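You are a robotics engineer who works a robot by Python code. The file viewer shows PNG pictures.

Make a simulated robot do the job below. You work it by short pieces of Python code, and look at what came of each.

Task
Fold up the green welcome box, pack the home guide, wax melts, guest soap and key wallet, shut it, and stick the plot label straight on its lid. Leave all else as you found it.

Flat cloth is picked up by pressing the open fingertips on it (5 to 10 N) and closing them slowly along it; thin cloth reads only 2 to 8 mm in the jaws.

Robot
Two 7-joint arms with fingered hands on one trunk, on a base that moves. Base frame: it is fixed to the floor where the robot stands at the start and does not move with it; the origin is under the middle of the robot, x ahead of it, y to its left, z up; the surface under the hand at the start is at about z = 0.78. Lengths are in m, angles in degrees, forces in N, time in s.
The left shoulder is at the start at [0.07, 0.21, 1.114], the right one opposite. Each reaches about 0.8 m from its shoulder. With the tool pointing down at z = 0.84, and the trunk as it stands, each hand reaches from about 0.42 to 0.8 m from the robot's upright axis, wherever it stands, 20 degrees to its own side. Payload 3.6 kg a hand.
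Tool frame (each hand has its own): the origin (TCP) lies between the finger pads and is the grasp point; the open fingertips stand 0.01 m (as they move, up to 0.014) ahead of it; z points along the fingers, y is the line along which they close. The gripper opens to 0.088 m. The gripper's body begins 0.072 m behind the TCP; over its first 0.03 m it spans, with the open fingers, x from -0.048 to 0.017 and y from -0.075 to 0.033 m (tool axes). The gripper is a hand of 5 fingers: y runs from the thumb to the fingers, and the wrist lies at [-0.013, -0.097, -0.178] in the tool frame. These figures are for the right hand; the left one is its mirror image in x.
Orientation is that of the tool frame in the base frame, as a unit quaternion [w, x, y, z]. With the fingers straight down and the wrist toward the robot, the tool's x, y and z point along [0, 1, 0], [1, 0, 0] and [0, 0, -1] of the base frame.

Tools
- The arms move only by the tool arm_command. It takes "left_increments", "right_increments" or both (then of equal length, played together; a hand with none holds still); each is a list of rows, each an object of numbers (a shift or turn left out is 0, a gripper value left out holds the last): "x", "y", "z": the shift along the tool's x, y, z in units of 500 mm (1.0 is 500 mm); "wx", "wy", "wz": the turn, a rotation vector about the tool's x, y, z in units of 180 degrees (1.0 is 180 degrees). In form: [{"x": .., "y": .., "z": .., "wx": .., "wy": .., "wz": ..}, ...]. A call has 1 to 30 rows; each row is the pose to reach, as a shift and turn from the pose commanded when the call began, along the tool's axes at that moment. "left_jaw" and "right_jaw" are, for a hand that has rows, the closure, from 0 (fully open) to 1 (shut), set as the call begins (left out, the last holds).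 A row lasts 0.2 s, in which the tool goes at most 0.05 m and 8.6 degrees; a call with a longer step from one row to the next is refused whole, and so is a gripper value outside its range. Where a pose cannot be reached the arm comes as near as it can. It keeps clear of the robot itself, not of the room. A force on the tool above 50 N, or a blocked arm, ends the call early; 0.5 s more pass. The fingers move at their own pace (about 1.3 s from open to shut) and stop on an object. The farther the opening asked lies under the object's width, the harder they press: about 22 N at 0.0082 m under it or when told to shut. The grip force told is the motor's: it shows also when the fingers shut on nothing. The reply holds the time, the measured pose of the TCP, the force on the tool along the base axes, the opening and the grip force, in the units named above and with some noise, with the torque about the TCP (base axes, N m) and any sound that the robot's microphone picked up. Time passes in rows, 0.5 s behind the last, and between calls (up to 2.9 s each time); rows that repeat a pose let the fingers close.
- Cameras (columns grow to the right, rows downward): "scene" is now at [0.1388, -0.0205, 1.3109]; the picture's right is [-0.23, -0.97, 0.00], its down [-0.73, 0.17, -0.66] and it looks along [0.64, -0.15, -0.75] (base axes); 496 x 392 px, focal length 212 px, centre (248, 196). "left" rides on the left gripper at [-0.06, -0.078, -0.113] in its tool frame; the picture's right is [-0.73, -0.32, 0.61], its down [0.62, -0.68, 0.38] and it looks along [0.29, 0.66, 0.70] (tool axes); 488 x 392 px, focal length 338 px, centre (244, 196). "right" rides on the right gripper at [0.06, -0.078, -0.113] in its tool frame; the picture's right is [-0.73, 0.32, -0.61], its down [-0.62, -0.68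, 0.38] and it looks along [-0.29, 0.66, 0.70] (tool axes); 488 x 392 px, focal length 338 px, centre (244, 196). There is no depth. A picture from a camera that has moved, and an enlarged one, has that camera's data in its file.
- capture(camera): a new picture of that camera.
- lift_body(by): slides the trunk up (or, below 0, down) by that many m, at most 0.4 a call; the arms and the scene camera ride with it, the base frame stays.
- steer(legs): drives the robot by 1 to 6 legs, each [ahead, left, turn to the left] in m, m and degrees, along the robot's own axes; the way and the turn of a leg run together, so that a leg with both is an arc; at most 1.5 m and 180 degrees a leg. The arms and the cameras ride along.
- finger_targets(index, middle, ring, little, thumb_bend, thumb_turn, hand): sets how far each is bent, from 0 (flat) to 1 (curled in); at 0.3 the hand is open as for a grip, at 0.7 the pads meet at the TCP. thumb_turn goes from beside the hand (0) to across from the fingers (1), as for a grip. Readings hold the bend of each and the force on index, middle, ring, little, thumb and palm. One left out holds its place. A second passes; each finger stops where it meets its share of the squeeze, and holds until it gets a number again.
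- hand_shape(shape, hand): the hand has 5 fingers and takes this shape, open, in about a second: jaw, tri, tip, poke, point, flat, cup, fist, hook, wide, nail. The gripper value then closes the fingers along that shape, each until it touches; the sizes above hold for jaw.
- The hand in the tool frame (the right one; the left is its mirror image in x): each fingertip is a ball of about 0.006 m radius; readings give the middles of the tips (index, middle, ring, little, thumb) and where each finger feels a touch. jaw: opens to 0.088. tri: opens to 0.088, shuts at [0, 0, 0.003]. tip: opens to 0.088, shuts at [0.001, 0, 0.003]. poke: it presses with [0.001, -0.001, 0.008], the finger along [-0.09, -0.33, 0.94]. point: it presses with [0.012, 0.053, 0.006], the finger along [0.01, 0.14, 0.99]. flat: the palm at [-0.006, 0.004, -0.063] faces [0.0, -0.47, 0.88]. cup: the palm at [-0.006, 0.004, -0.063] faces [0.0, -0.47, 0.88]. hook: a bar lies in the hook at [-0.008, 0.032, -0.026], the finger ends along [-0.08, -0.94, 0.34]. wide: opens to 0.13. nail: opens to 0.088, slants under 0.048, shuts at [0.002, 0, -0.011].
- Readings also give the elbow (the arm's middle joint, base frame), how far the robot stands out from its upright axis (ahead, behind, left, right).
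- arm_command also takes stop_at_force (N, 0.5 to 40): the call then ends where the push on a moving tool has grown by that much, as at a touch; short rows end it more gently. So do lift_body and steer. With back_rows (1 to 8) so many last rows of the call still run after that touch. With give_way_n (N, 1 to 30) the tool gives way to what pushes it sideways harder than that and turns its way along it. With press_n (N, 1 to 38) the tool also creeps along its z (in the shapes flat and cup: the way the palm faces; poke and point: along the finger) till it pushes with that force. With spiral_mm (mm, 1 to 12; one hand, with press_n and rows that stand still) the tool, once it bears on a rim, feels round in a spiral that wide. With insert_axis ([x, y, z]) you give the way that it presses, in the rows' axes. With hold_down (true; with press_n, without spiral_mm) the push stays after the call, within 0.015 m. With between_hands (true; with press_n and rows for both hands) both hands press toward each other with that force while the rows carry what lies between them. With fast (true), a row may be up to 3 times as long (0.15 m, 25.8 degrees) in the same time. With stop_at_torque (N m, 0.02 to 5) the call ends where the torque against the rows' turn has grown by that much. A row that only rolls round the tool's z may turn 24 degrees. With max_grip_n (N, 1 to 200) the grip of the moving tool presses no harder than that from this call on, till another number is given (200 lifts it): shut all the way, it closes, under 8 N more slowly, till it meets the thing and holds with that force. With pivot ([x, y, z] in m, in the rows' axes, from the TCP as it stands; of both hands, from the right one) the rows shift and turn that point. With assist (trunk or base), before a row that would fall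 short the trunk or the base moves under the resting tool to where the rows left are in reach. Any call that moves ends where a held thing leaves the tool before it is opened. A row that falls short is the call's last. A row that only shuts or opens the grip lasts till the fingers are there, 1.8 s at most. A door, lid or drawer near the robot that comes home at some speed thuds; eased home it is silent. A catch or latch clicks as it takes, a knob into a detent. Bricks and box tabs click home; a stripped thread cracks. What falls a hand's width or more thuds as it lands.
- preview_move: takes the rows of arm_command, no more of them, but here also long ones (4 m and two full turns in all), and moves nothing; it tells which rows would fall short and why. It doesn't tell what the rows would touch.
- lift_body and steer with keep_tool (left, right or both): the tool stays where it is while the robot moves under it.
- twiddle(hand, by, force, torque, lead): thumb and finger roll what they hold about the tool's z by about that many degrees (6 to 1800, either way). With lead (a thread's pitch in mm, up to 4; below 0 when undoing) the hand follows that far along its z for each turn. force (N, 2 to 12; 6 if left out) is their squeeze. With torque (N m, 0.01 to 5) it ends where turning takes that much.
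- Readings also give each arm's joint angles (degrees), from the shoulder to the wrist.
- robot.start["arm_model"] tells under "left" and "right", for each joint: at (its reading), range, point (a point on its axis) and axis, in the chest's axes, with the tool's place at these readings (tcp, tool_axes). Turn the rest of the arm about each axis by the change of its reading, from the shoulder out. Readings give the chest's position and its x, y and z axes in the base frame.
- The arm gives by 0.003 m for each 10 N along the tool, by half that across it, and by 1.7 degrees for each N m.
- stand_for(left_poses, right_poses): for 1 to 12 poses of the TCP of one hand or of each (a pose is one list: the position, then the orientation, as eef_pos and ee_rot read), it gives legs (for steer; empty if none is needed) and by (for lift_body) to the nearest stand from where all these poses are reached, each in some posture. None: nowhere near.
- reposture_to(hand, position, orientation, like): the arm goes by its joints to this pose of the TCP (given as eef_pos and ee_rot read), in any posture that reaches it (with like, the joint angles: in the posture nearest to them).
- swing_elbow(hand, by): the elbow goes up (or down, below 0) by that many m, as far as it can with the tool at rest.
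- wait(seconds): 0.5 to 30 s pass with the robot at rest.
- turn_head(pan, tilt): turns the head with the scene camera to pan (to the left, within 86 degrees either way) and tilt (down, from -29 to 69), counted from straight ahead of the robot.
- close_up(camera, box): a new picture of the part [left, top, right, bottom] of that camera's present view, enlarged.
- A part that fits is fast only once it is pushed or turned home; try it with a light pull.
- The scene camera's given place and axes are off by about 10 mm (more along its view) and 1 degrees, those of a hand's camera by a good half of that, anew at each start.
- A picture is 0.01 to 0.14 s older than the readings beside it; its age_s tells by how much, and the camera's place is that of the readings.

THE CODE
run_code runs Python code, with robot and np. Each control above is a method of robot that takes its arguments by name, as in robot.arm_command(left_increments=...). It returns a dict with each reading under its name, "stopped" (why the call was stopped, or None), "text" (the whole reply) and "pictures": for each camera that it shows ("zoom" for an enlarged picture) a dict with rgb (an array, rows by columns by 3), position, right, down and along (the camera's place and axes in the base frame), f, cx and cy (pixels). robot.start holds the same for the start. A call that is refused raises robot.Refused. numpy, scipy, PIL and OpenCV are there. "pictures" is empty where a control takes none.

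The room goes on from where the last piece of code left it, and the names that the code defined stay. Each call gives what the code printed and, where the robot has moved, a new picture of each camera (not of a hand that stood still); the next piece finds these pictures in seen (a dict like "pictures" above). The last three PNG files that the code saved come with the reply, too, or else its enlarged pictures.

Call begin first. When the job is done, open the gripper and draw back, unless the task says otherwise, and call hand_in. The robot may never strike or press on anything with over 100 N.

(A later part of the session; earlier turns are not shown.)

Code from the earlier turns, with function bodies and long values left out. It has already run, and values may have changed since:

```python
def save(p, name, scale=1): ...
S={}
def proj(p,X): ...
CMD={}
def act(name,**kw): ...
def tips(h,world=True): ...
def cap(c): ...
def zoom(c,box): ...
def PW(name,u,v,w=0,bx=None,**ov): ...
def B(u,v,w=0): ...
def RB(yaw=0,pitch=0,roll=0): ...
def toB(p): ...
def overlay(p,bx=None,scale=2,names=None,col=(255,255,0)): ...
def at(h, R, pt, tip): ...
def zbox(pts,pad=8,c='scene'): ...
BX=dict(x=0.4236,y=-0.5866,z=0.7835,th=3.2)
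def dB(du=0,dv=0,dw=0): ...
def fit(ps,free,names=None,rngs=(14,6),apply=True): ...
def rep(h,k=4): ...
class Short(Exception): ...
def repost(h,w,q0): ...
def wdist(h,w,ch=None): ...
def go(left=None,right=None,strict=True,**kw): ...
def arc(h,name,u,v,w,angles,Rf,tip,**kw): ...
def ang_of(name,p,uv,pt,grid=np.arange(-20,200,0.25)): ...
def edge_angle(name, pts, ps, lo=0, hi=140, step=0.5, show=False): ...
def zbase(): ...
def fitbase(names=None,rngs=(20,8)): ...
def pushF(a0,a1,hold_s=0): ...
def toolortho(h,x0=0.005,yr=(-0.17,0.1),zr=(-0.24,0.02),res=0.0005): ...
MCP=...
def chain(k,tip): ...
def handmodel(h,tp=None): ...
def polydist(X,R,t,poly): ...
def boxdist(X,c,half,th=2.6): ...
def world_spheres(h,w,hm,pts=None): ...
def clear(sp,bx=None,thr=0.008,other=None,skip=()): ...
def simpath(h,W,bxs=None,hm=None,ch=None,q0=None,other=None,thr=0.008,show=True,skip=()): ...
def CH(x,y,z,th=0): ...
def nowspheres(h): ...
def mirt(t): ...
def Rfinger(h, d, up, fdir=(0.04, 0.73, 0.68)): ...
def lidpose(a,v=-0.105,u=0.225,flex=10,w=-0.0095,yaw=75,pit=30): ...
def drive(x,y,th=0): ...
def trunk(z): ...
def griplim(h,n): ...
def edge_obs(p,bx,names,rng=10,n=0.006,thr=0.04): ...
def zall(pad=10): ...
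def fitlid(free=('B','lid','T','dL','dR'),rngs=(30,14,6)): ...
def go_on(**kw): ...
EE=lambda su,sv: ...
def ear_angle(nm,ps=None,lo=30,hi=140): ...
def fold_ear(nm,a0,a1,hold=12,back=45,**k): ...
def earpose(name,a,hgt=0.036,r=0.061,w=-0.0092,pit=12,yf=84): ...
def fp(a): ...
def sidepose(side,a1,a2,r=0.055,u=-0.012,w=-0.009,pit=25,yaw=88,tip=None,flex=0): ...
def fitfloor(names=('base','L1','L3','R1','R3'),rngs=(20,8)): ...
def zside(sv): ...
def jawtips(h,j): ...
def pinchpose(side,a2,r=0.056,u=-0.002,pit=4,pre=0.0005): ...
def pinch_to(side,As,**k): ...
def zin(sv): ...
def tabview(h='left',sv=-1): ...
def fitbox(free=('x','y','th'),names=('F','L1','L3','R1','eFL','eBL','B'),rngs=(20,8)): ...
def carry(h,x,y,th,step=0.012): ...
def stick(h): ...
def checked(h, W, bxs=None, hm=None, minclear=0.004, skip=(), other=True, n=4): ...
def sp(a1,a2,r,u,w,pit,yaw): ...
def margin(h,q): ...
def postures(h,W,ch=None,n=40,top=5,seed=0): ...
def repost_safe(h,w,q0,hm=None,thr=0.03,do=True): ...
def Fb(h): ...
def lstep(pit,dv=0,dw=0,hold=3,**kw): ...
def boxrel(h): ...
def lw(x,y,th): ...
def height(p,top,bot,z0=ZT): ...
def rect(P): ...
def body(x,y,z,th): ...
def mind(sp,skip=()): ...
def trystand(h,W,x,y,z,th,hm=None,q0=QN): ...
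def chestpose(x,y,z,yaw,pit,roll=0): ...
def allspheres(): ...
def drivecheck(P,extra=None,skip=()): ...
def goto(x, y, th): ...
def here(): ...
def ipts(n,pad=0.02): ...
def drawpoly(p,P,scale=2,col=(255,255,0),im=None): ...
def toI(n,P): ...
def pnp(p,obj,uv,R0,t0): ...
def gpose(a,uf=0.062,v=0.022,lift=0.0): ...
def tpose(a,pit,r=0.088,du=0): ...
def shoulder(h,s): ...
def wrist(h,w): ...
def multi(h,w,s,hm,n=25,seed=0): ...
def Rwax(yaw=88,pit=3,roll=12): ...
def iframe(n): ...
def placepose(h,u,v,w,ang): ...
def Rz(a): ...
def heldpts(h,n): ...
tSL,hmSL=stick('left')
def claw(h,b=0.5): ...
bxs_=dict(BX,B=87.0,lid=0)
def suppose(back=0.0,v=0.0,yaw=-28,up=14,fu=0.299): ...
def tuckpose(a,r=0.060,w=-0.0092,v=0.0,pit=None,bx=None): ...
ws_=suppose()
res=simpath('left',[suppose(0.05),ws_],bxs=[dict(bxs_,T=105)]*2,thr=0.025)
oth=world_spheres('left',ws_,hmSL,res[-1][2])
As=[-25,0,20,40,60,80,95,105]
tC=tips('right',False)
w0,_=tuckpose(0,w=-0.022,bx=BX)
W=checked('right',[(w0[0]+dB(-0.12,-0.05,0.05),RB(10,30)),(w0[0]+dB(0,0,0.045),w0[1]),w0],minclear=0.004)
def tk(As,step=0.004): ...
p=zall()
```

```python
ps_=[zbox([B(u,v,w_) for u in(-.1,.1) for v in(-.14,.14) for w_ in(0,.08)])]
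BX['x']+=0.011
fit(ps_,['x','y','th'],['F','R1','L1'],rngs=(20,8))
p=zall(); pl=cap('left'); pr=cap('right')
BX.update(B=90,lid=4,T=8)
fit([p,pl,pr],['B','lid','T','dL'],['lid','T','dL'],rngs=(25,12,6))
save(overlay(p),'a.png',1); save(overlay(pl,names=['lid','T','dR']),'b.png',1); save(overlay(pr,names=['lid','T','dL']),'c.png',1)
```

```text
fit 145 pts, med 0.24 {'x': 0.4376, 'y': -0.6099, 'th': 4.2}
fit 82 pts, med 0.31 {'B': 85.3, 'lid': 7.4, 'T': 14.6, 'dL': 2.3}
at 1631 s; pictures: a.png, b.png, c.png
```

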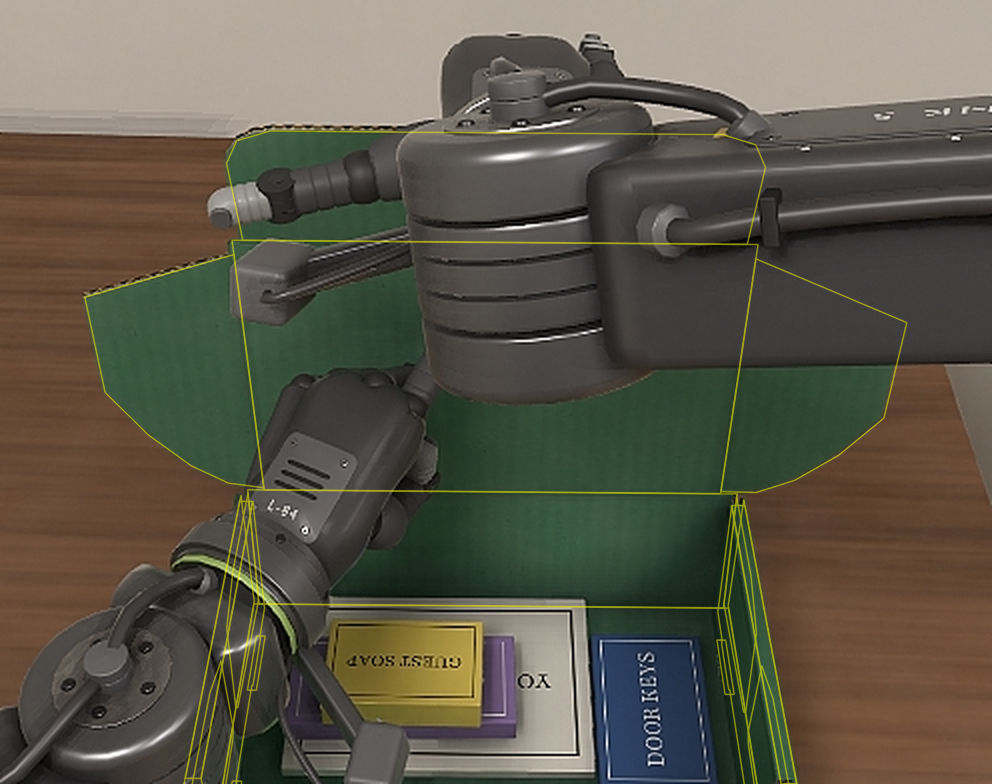

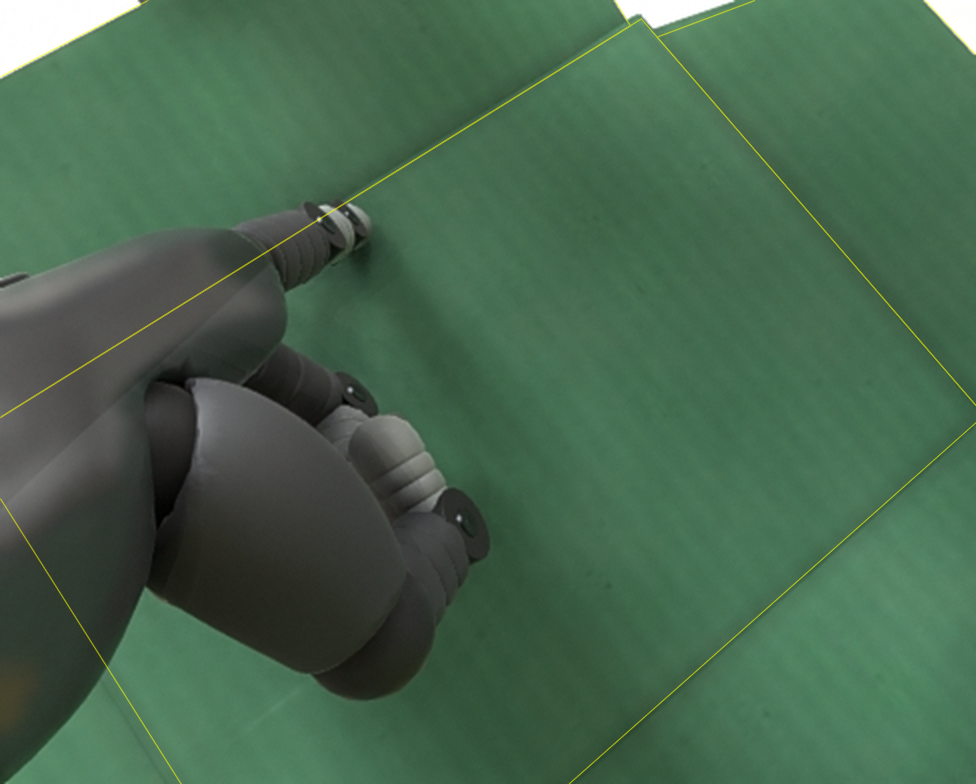

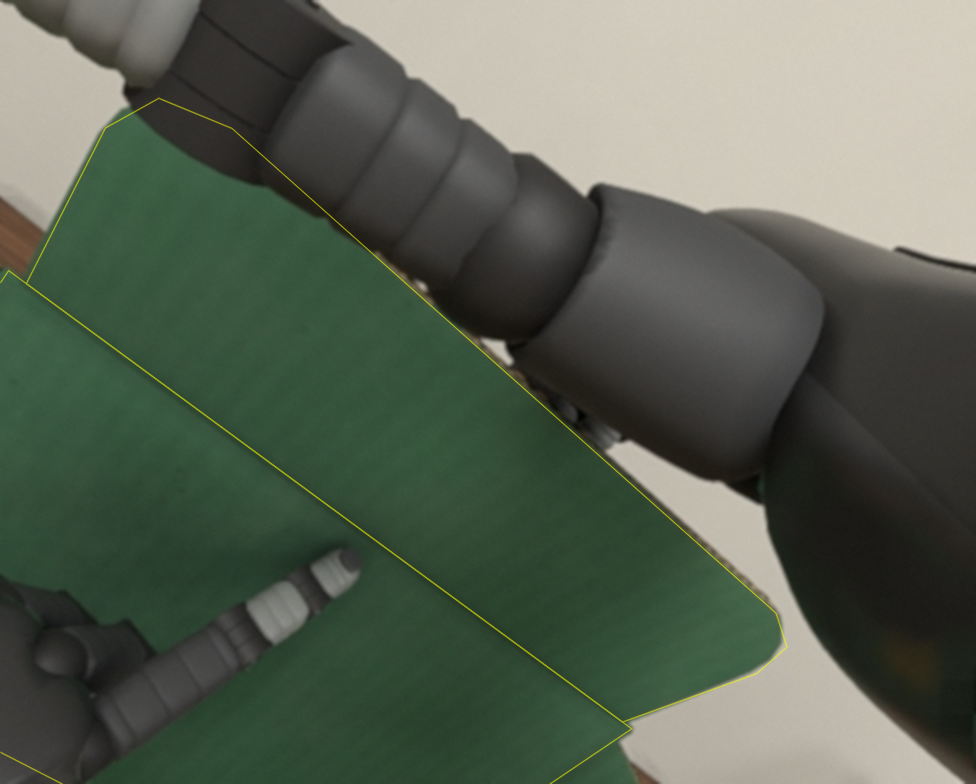

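```python
bxs_=dict(BX,lid=8)
tk([24,32,40,50,60])
ps_=[zbox([B(u,v,w_) for u in(-.1,.1) for v in(-.14,.14) for w_ in(0,.08)])]
fit(ps_,['x','y','th'],['F','R1','L1'],rngs=(20,8))
p=zall(); pl=cap('left'); pr=cap('right')
BX.update(T=55)
fit([p,pl,pr],['B','lid','T'],['lid','T','dL'],rngs=(25,12,6))
save(overlay(p),'a.png',1); save(overlay(pl,names=['lid','T','dR']),'b.png',1); save(overlay(pr,names=['lid','T','dL']),'c.png',1)
```

```text
24 R [3.7 0.5 1.4] [3.1, 0.3, 0.3, 0.0, 0.1, 0.0] L [-4.2 -2.  -2.2] 4.6 tipL [0.0739 0.0056 0.2233] tipR [0.0618 0.0063 0.2931]
32 R [ 4.7 -0.4  1.9] [0.0, 1.3, 2.9, 0.0, 0.0, 0.0] L [-4.1 -1.  -2. ] 4.8 tipL [0.0755 0.005  0.2183] tipR [0.0527 0.0043 0.2903]
40 R [ 4.3 -0.1  0.9] [0.5, 2.2, 1.4, 0.1, 0.0, 0.0] L [-5.7 -1.8  5.5] 15.0 tipL [0.0703 0.0029 0.2263] tipR [0.0448 0.003  0.2887]
50 R [4.4 0.6 3.2] [1.4, 3.3, 0.2, 0.0, 0.0, 0.0] L [-6.9 -1.2  5.2] 22.8 tipL [0.0708 0.0016 0.2264] tipR [0.0345 0.0053 0.2836]
60 R [3.6 1.9 4.7] [0.8, 4.4, 0.2, 0.1, 0.0, 0.0] L [-5.6 -0.7  4.3] 66.4 tipL [0.0705 0.0016 0.2251] tipR [0.0293 0.004  0.2751]
fit 118 pts, med 0.19 {'x': 0.4607, 'y': -0.6082, 'th': 0.7}
fit 86 pts, med 0.28 {'B': 86.6, 'lid': 15.6, 'T': 42.3}
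at 1638 s; pictures: scene, right, left, a.png, b.png, c.png
```

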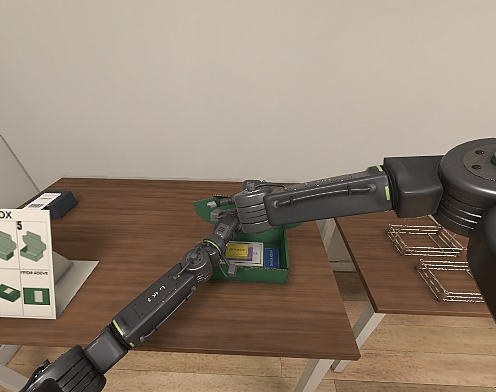

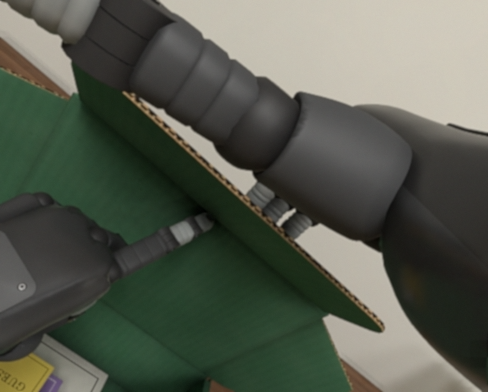

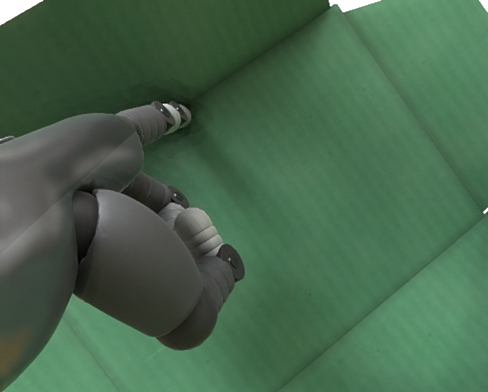

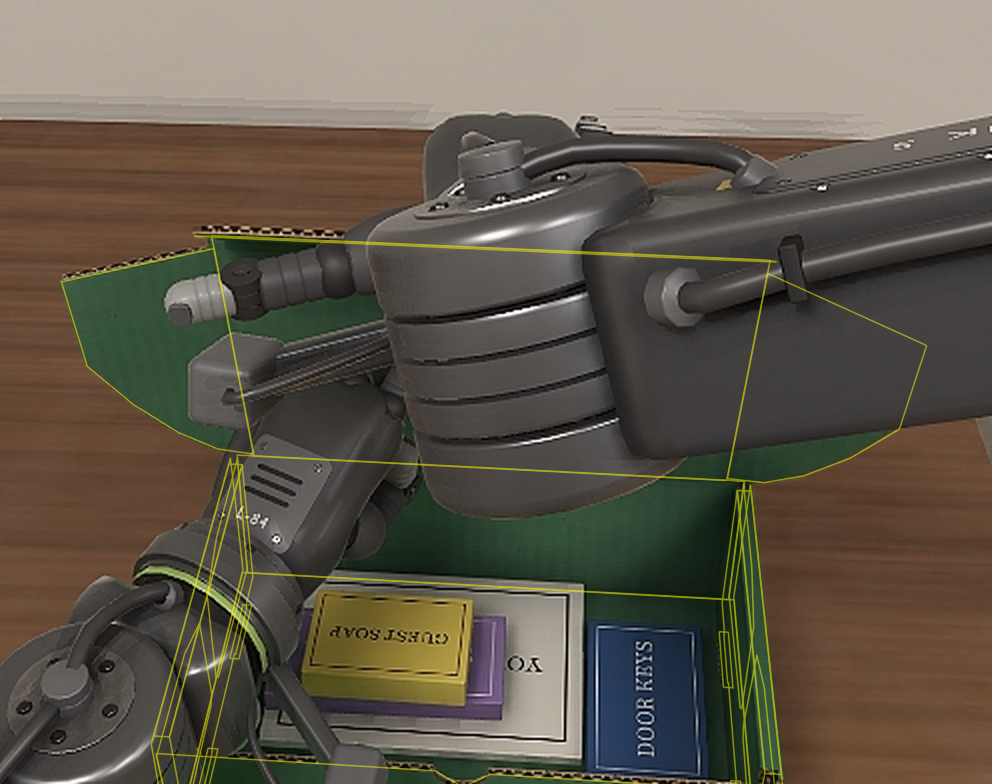

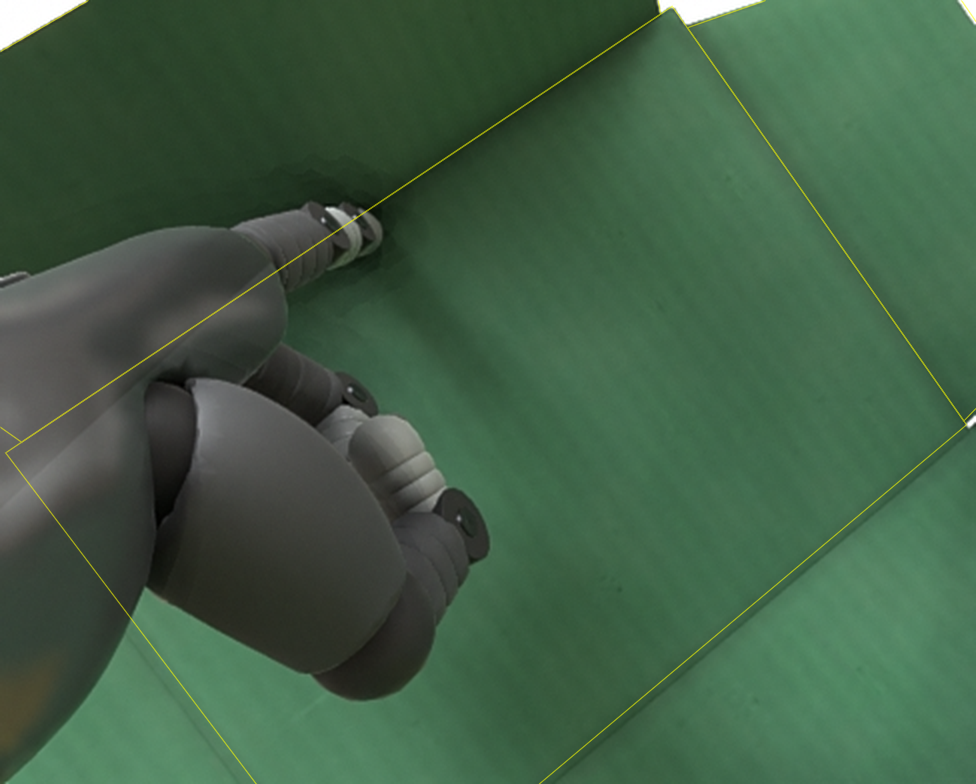

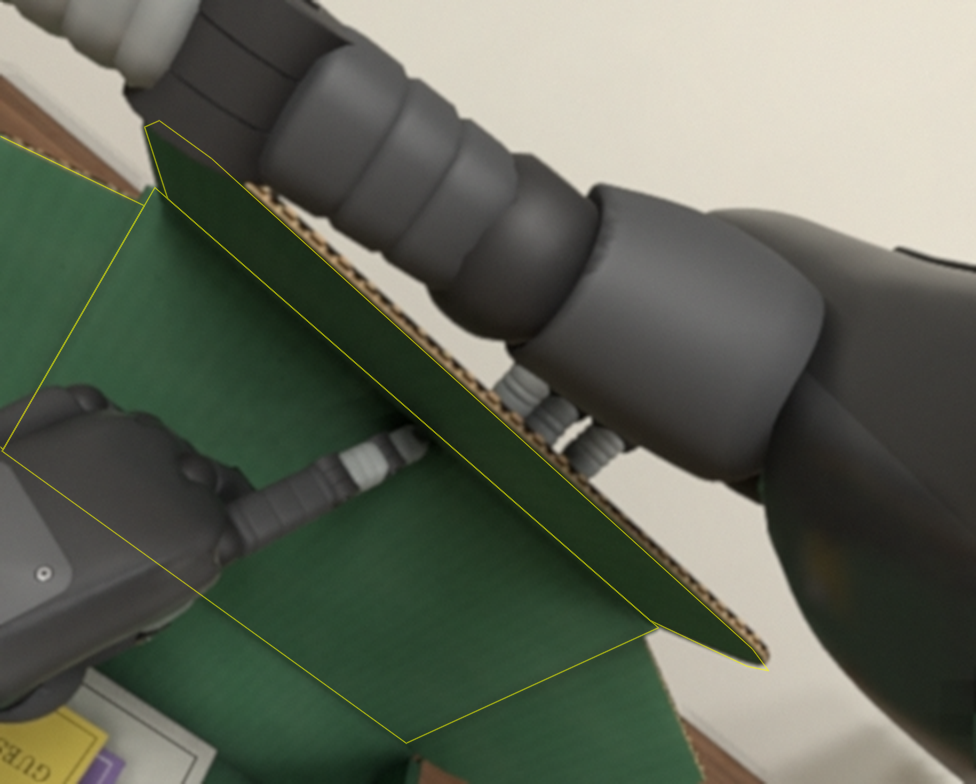

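```python
BXn=dict(BX); BX.update(x=0.4376,y=-0.6099,th=4.2)
p,R=CMD['right']
W=[tuckpose(a)[0] for a in (50,40,30,20)]
for w in W:
    go_on(right=w,step=0.005,astep=3,hold=1,quiet=True)
    print('R',np.round(Fb('right'),1),'L',np.round(Fb('left'),1),S['left_finger forces'][0],'tipL',np.round(toB(tips('left')[0]),4))
BX.update(BXn)
```

```text
R [1.2 1.8 2. ] L [-3.2 -1.6  3.5] 31.0 tipL [0.0712 0.0014 0.2259]
R [1.7 1.2 0.3] L [-2.5 -1.7  6.7] 18.9 tipL [0.0731 0.0027 0.2255]
R [0.2 0.2 0.4] L [-1.8 -2.3  7.1] 13.7 tipL [0.0711 0.0018 0.2264]
R [-0.2 -0.2 -0.6] L [-1.3 -1.3  8.6] 12.7 tipL [0.0712 0.0018 0.2264]
at 1643 s; pictures: scene, right
```

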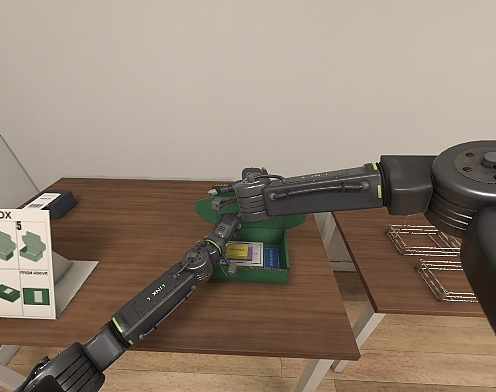

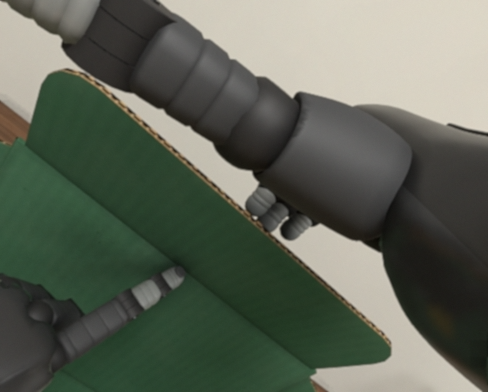

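```python
def lrep(): print('L',np.round(Fb('left'),1),S['left_finger forces'][0],'tipL',np.round(toB(tips('left')[0]),4),S['left_bend'][0],S['left_fingertips'][0])
lrep()
for i in range(4):
    p,R=CMD['left']; go_on(left=(p+dB(-0.001,0,0.003),R),step=0.0015,hold=2,quiet=True); lrep()
    if Fb('left')[2]<1.2: break
pl=cap('left'); pr=cap('right')
t=tips('left')[0]; uv=proj(pr,[t])[0]; z=zoom('right',[uv[0]-45,uv[1]-36,uv[0]+45,uv[1]+36]); save(z,'a.png',2)
```

```text
L [-1.2 -1.4  8.6] 12.7 tipL [0.0479 0.0048 0.2264] 0.0 [-0.0103, 0.0814, -0.0227]
L [-0.6 -2.2  7.9] 12.2 tipL [0.0492 0.0049 0.2277] 0.0 [-0.0089, 0.081, -0.0211]
L [ 1.  -0.9  5.8] 10.2 tipL [0.0491 0.0035 0.2275] 0.01 [-0.0107, 0.0804, -0.0199]
L [ 0.3 -0.6  2.2] 9.1 tipL [0.0495 0.0058 0.226 ] 0.03 [-0.0089, 0.0776, -0.0168]
L [ 0.6  0.2 -0.3] 0.0 tipL [0.0492 0.0056 0.2276] 0.03 [-0.0089, 0.0776, -0.0168]
at 1649 s; pictures: scene, left, a.png
```

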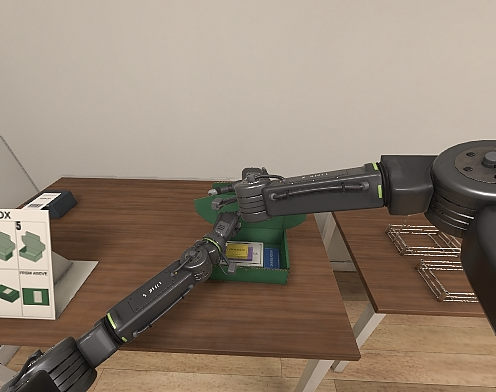

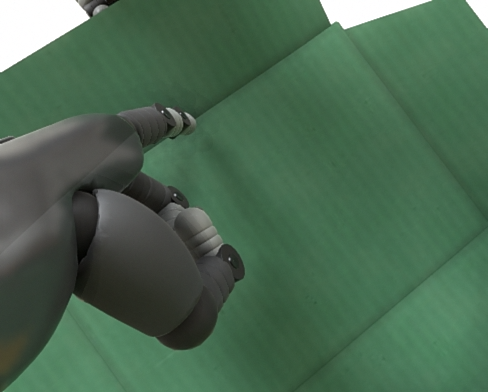

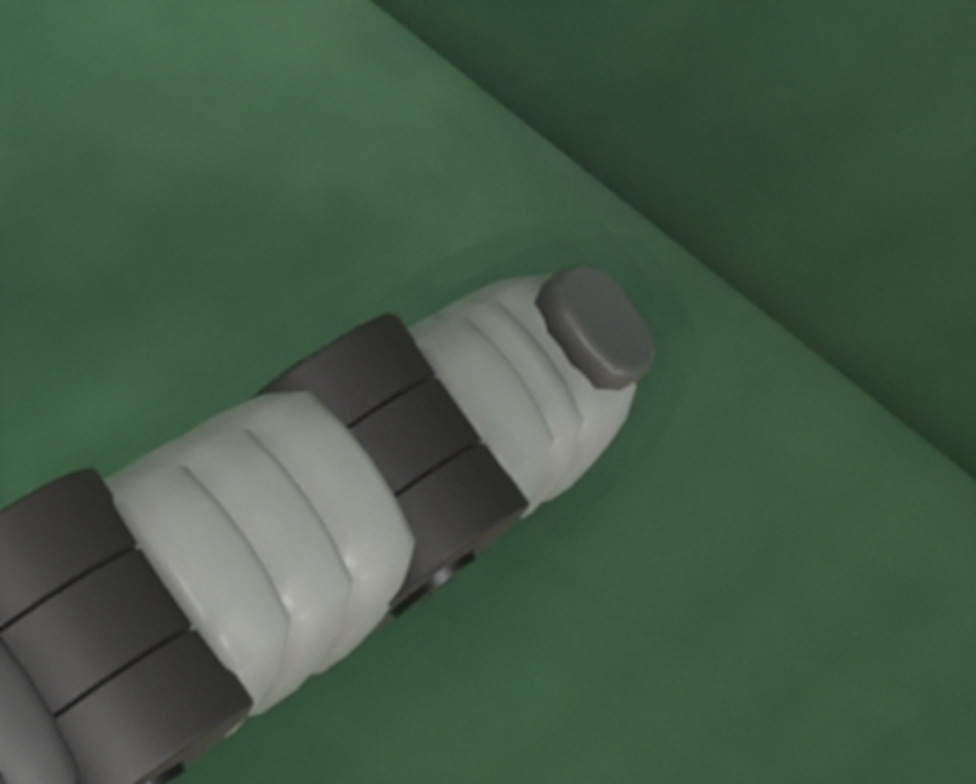

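```python
p,R=CMD['left']; go_on(left=[(p+dB(-0.015,0,-0.003),R),(p+dB(-0.03,0,-0.02),R)],step=0.005,hold=1,quiet=True); lrep()
p,R=CMD['right']; go_on(right=(p+dB(0.01,0,0.008),R),step=0.005,hold=2,quiet=True)
def refit(free=('B','lid','T'),names=('lid','T','dL','dR'),show=True,cams=('left','right'),rngs=(25,12,6)):
    pb=zbox([B(u,v,w_) for u in(-.1,.1) for v in(-.14,.14) for w_ in(0,.08)])
    fit([pb],['x','y','th'],['F','R1','L1'],rngs=(20,8))
    p=zall(); cs=[cap(c) for c in cams]
    if free: fit([p]+cs,list(free),list(names),rngs=rngs)
    if show:
        save(overlay(p),'a.png',1)
        for c,n in zip(cs,'bc'): save(overlay(c,names=['lid','T','dL','dR','F','L2','R2']),n+'.png',1)
BX.update(lid=8,T=22)
refit(('B','lid','T','dL','dR'))
```

```text
L [ 0.3 -0.2 -0.1] 0.0 tipL [0.02   0.0054 0.2071] 0.03 [-0.0089, 0.0776, -0.0168]
fit 139 pts, med 0.37 {'x': 0.4607, 'y': -0.6079, 'th': 0.7}
fit 106 pts, med 0.25 {'B': 86.4, 'lid': 8.1, 'T': 23.0, 'dL': 3.1, 'dR': 12.3}
at 1653 s; pictures: scene, right, left, a.png, b.png, c.png
```

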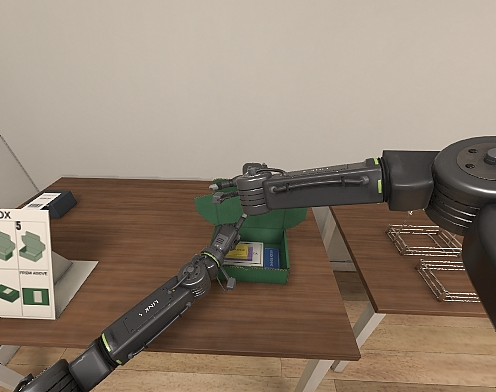

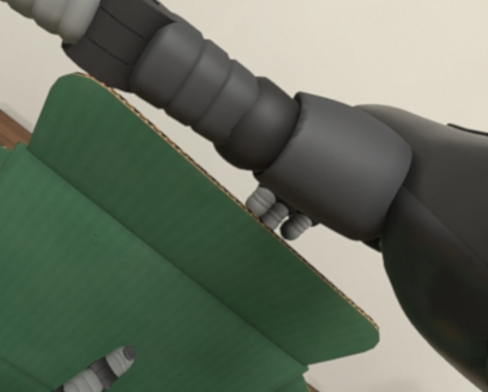

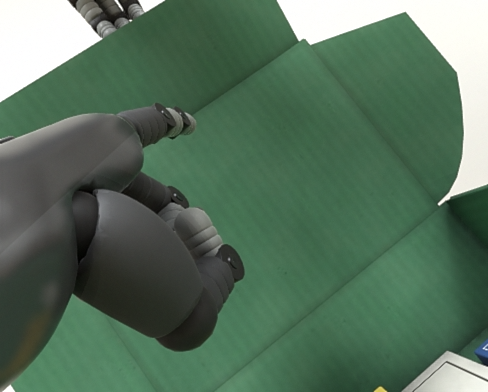

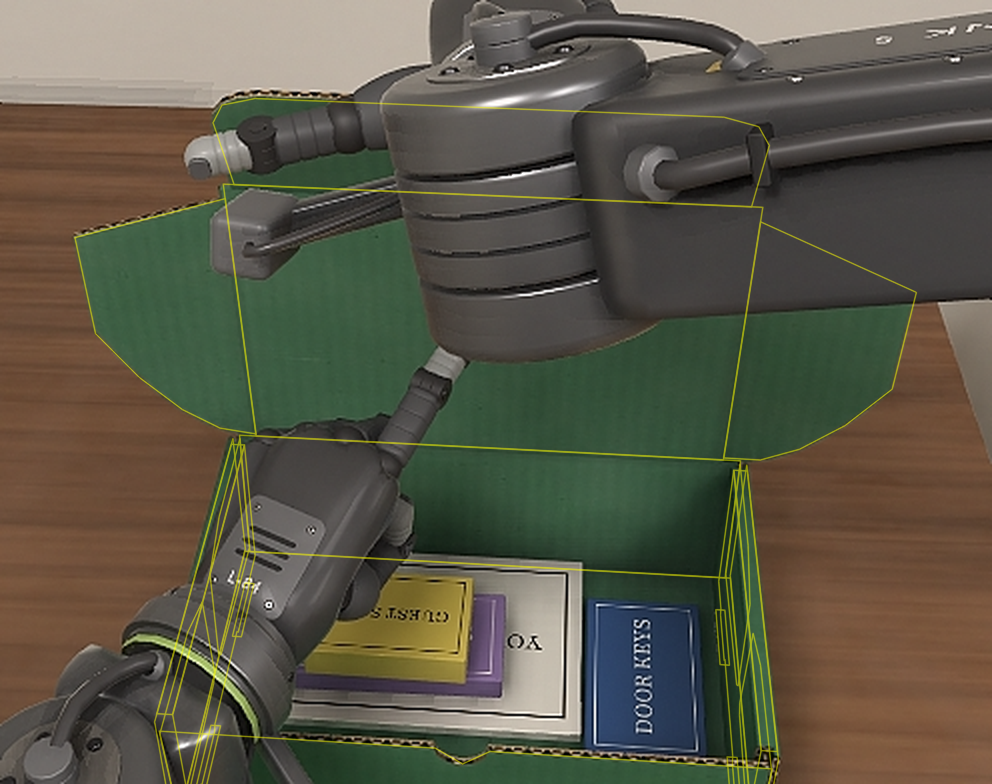

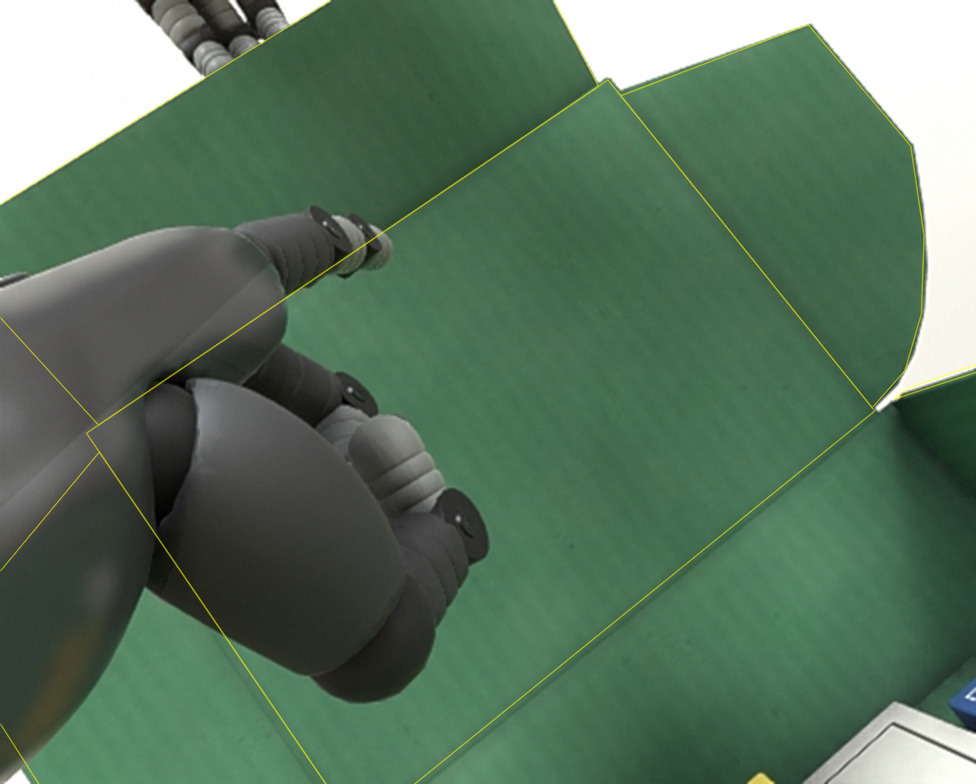

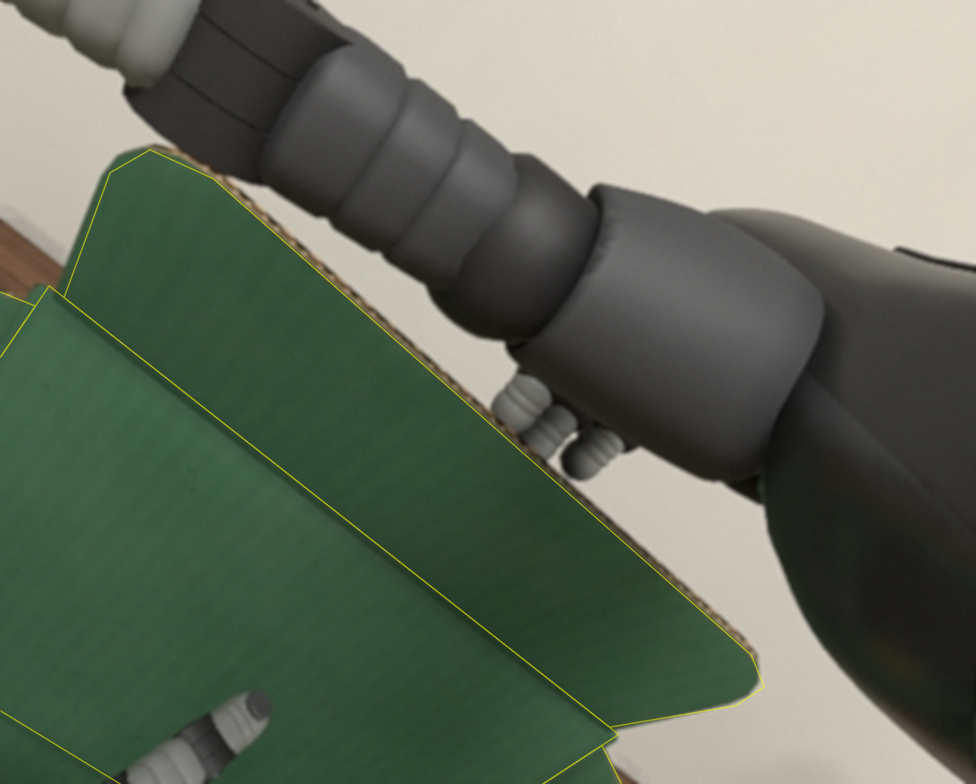

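```python
bxs_=dict(BX,lid=8)
def tk(As,step=0.004):
    for a in As:
        go_on(right=tuckpose(a)[0],step=step,astep=3,hold=1,quiet=True)
        print(a,'R',np.round(Fb('right'),1),S['right_finger forces'],'L',np.round(Fb('left'),1),S['left_finger forces'][0],'tipL',np.round(toB(tips('left')[0]),4),'tipR',np.round(toB(tips('right')[0]),4))
        if max(np.linalg.norm(Fb('right')),np.linalg.norm(Fb('left')),max(S['left_finger forces']),max(S['right_finger forces']))>8: print('high'); return False
    return True
kw=dict(yaw=-15,up=8,fu=0.285)
res=simpath('left',[suppose(0.012,**kw),suppose(0.001,**kw)],bxs=[dict(bxs_,T=100,lid=10)]*2,thr=0.02)
go_on(left=[suppose(0.015,**kw),suppose(0.001,**kw)],step=0.005,astep=3,hold=1,quiet=True); lrep()
go_on(right=tuckpose(15)[0],step=0.005,quiet=True)
tk([25,35,45,55,65])
BX.update(T=60,lid=11); refit()
```

```text
0 [ 38  23 -57  89 -38 -32  81] e=0 lid/index2:14 lid/indextip:8 T/index0:14 T/middle0:14 T/palm:19 T/ring0:17
1 [ 39  22 -57  86 -38 -31  82] e=0 lid/index2:3 lid/indextip:-3 T/index0:16 T/middle0:13 T/palm:17 T/ring0:16
L [-2.1  0.   0.3] 1.5 tipL [ 0.068  -0.      0.2017] 0.03 [-0.0089, 0.0776, -0.0168]
25 R [ 2.  -0.6 -0.1] [0.1, 1.5, 0.0, 0.1, 0.0, 0.0] L [-1.2 -1.3 -0.7] 1.2 tipL [0.0688 0.0003 0.2033] tipR [0.0511 0.0022 0.2927]
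35 R [2.2 1.6 0.8] [0.9, 2.4, 0.1, 0.0, 0.1, 0.0] L [-2.8 -0.4 -1.8] 3.3 tipL [ 0.0665 -0.0003  0.2016] tipR [0.0405 0.0017 0.2889]
45 R [2.3 1.  2.8] [1.1, 2.9, 0.1, 0.1, 0.0, 0.0] L [-3.3 -0.2 -2.3] 3.2 tipL [ 0.0651 -0.0017  0.2086] tipR [0.0319 0.0011 0.2854]
55 R [ 2.9 -0.7  3. ] [1.2, 3.5, 0.1, 0.0, 0.1, 0.1] L [-4.2  0.4 -1.6] 5.0 tipL [ 0.0654 -0.0011  0.2102] tipR [0.026  0.002  0.2778]
65 R [ 1.9 -0.4  3.9] [0.5, 3.8, 0.0, 0.1, 0.0, 0.0] L [-4.2 -0.2 -1.6] 3.9 tipL [ 0.0661 -0.0001  0.2071] tipR [0.0199 0.0022 0.271 ]
fit 129 pts, med 0.36 {'x': 0.4647, 'y': -0.6078, 'th': 0.3}
fit 151 pts, med 0.56 {'B': 88.2, 'lid': 5.0, 'T': 63.7}
at 1662 s; pictures: scene, right, left, a.png, b.png, c.png
```

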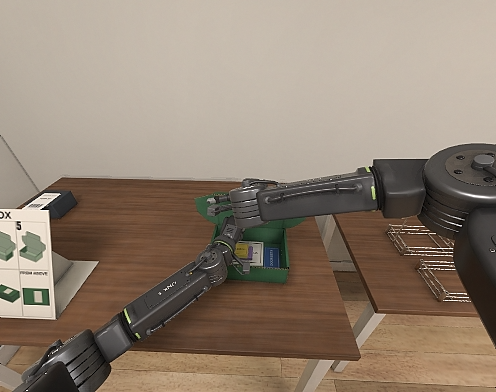

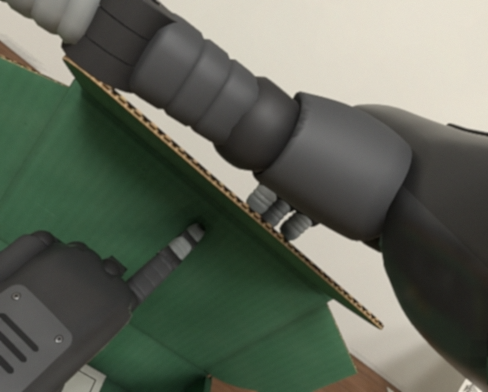

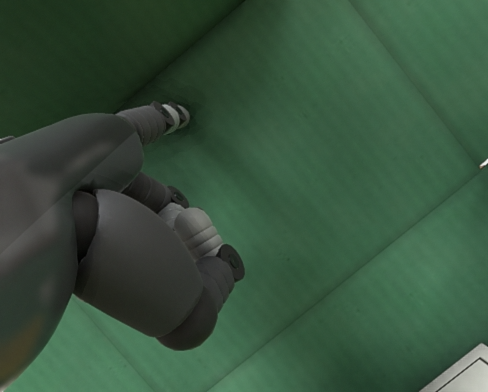

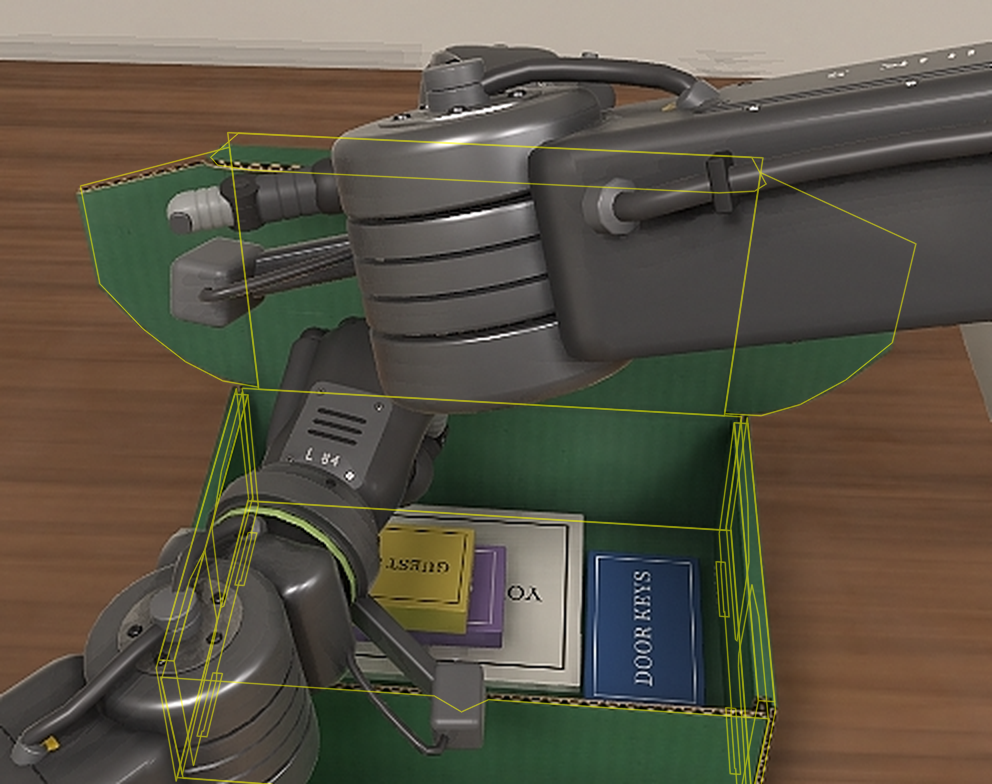

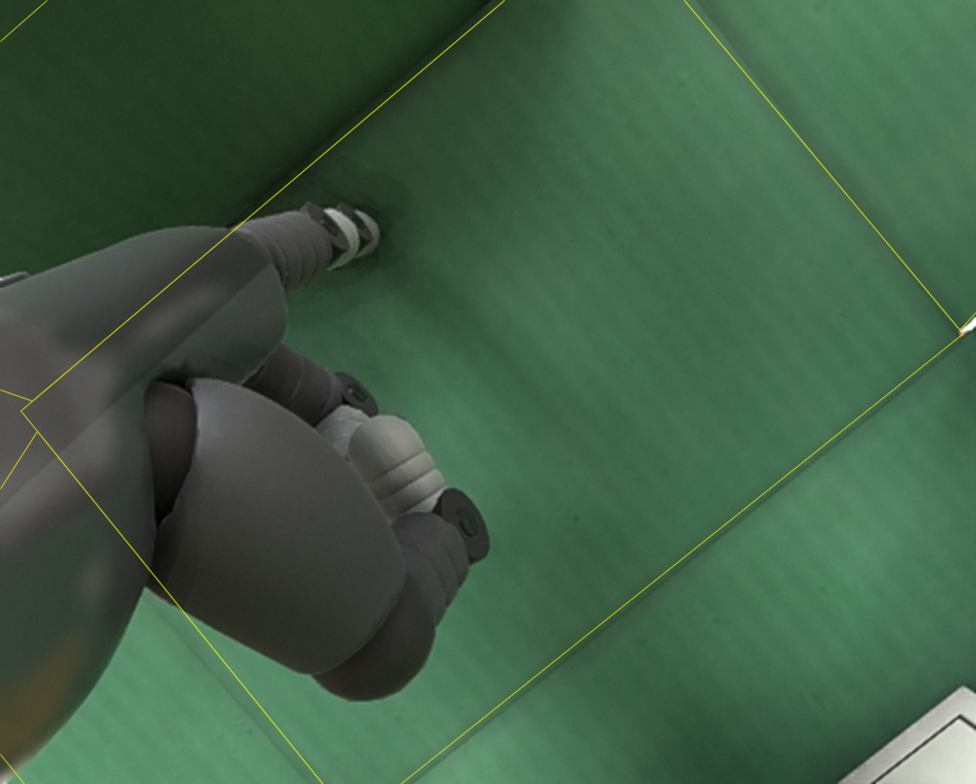

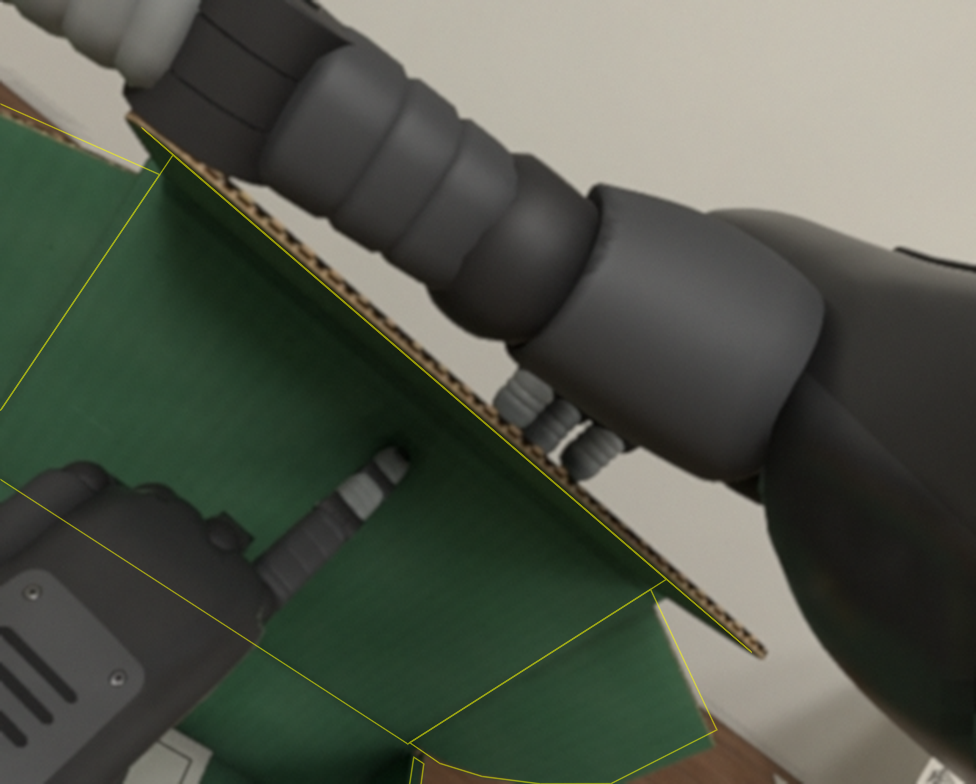

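```python
ok=tk([75,85,95,103])
BX.update(T=97,lid=9,B=87); refit(('lid','T'),show=False,cams=('left',))
p=zall(); save(overlay(p),'a.png',1)
go_on(right=[tuckpose(a)[0] for a in (90,75,60,50)],step=0.008,astep=4,hold=1,quiet=True)
p,R=CMD['right']; go_on(right=(p+dB(-0.02,0,0.03),R),step=0.01,hold=1,quiet=True)
p,R=CMD['left']; go_on(left=(p+dB(-0.03,0.008,-0.004),R),step=0.008,hold=2,quiet=True)
BX.update(T=72,lid=8,B=86.4); refit(('lid','T'),show=False)
p=zall(); save(overlay(p),'b.png',1); save(overlay(cap('right'),names=['lid','T','dL','dR']),'c.png',1)
```

```text
75 R [0.4 0.3 3.2] [0.1, 4.2, 0.0, 0.0, 0.1, 0.1] L [-2.1 -0.4 -1.6] 2.6 tipL [0.0627 0.0014 0.2088] tipR [0.0092 0.0017 0.26  ]
85 R [ 1.6 -0.4  3.1] [0.0, 4.0, 0.0, 0.1, 0.0, 0.0] L [-3.5 -0.5 -2. ] 3.0 tipL [0.0645 0.005  0.2048] tipR [0.0079 0.0015 0.2498]
95 R [0.6 0.7 3.3] [0.1, 3.8, 0.1, 0.1, 0.1, 0.0] L [-2.2 -1.3  0.9] 3.1 tipL [0.0648 0.0053 0.1998] tipR [0.0077 0.0028 0.2383]
103 R [ 0.4 -0.   3.8] [0.1, 3.7, 0.1, 0.0, 0.0, 0.0] L [-1.5 -1.2  0.1] 2.1 tipL [0.0631 0.0037 0.2109] tipR [0.0066 0.0022 0.2317]
fit 130 pts, med 0.41 {'x': 0.4657, 'y': -0.6077, 'th': 0.4}
fit 76 pts, med 0.24 {'lid': 9.7, 'T': 99.6}
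fit 133 pts, med 0.6 {'x': 0.4657, 'y': -0.6075, 'th': 0.4}
fit 158 pts, med 0.3 {'lid': 9.6, 'T': 72.5}
at 1672 s; pictures: scene, right, left, a.png, b.png, c.png
```

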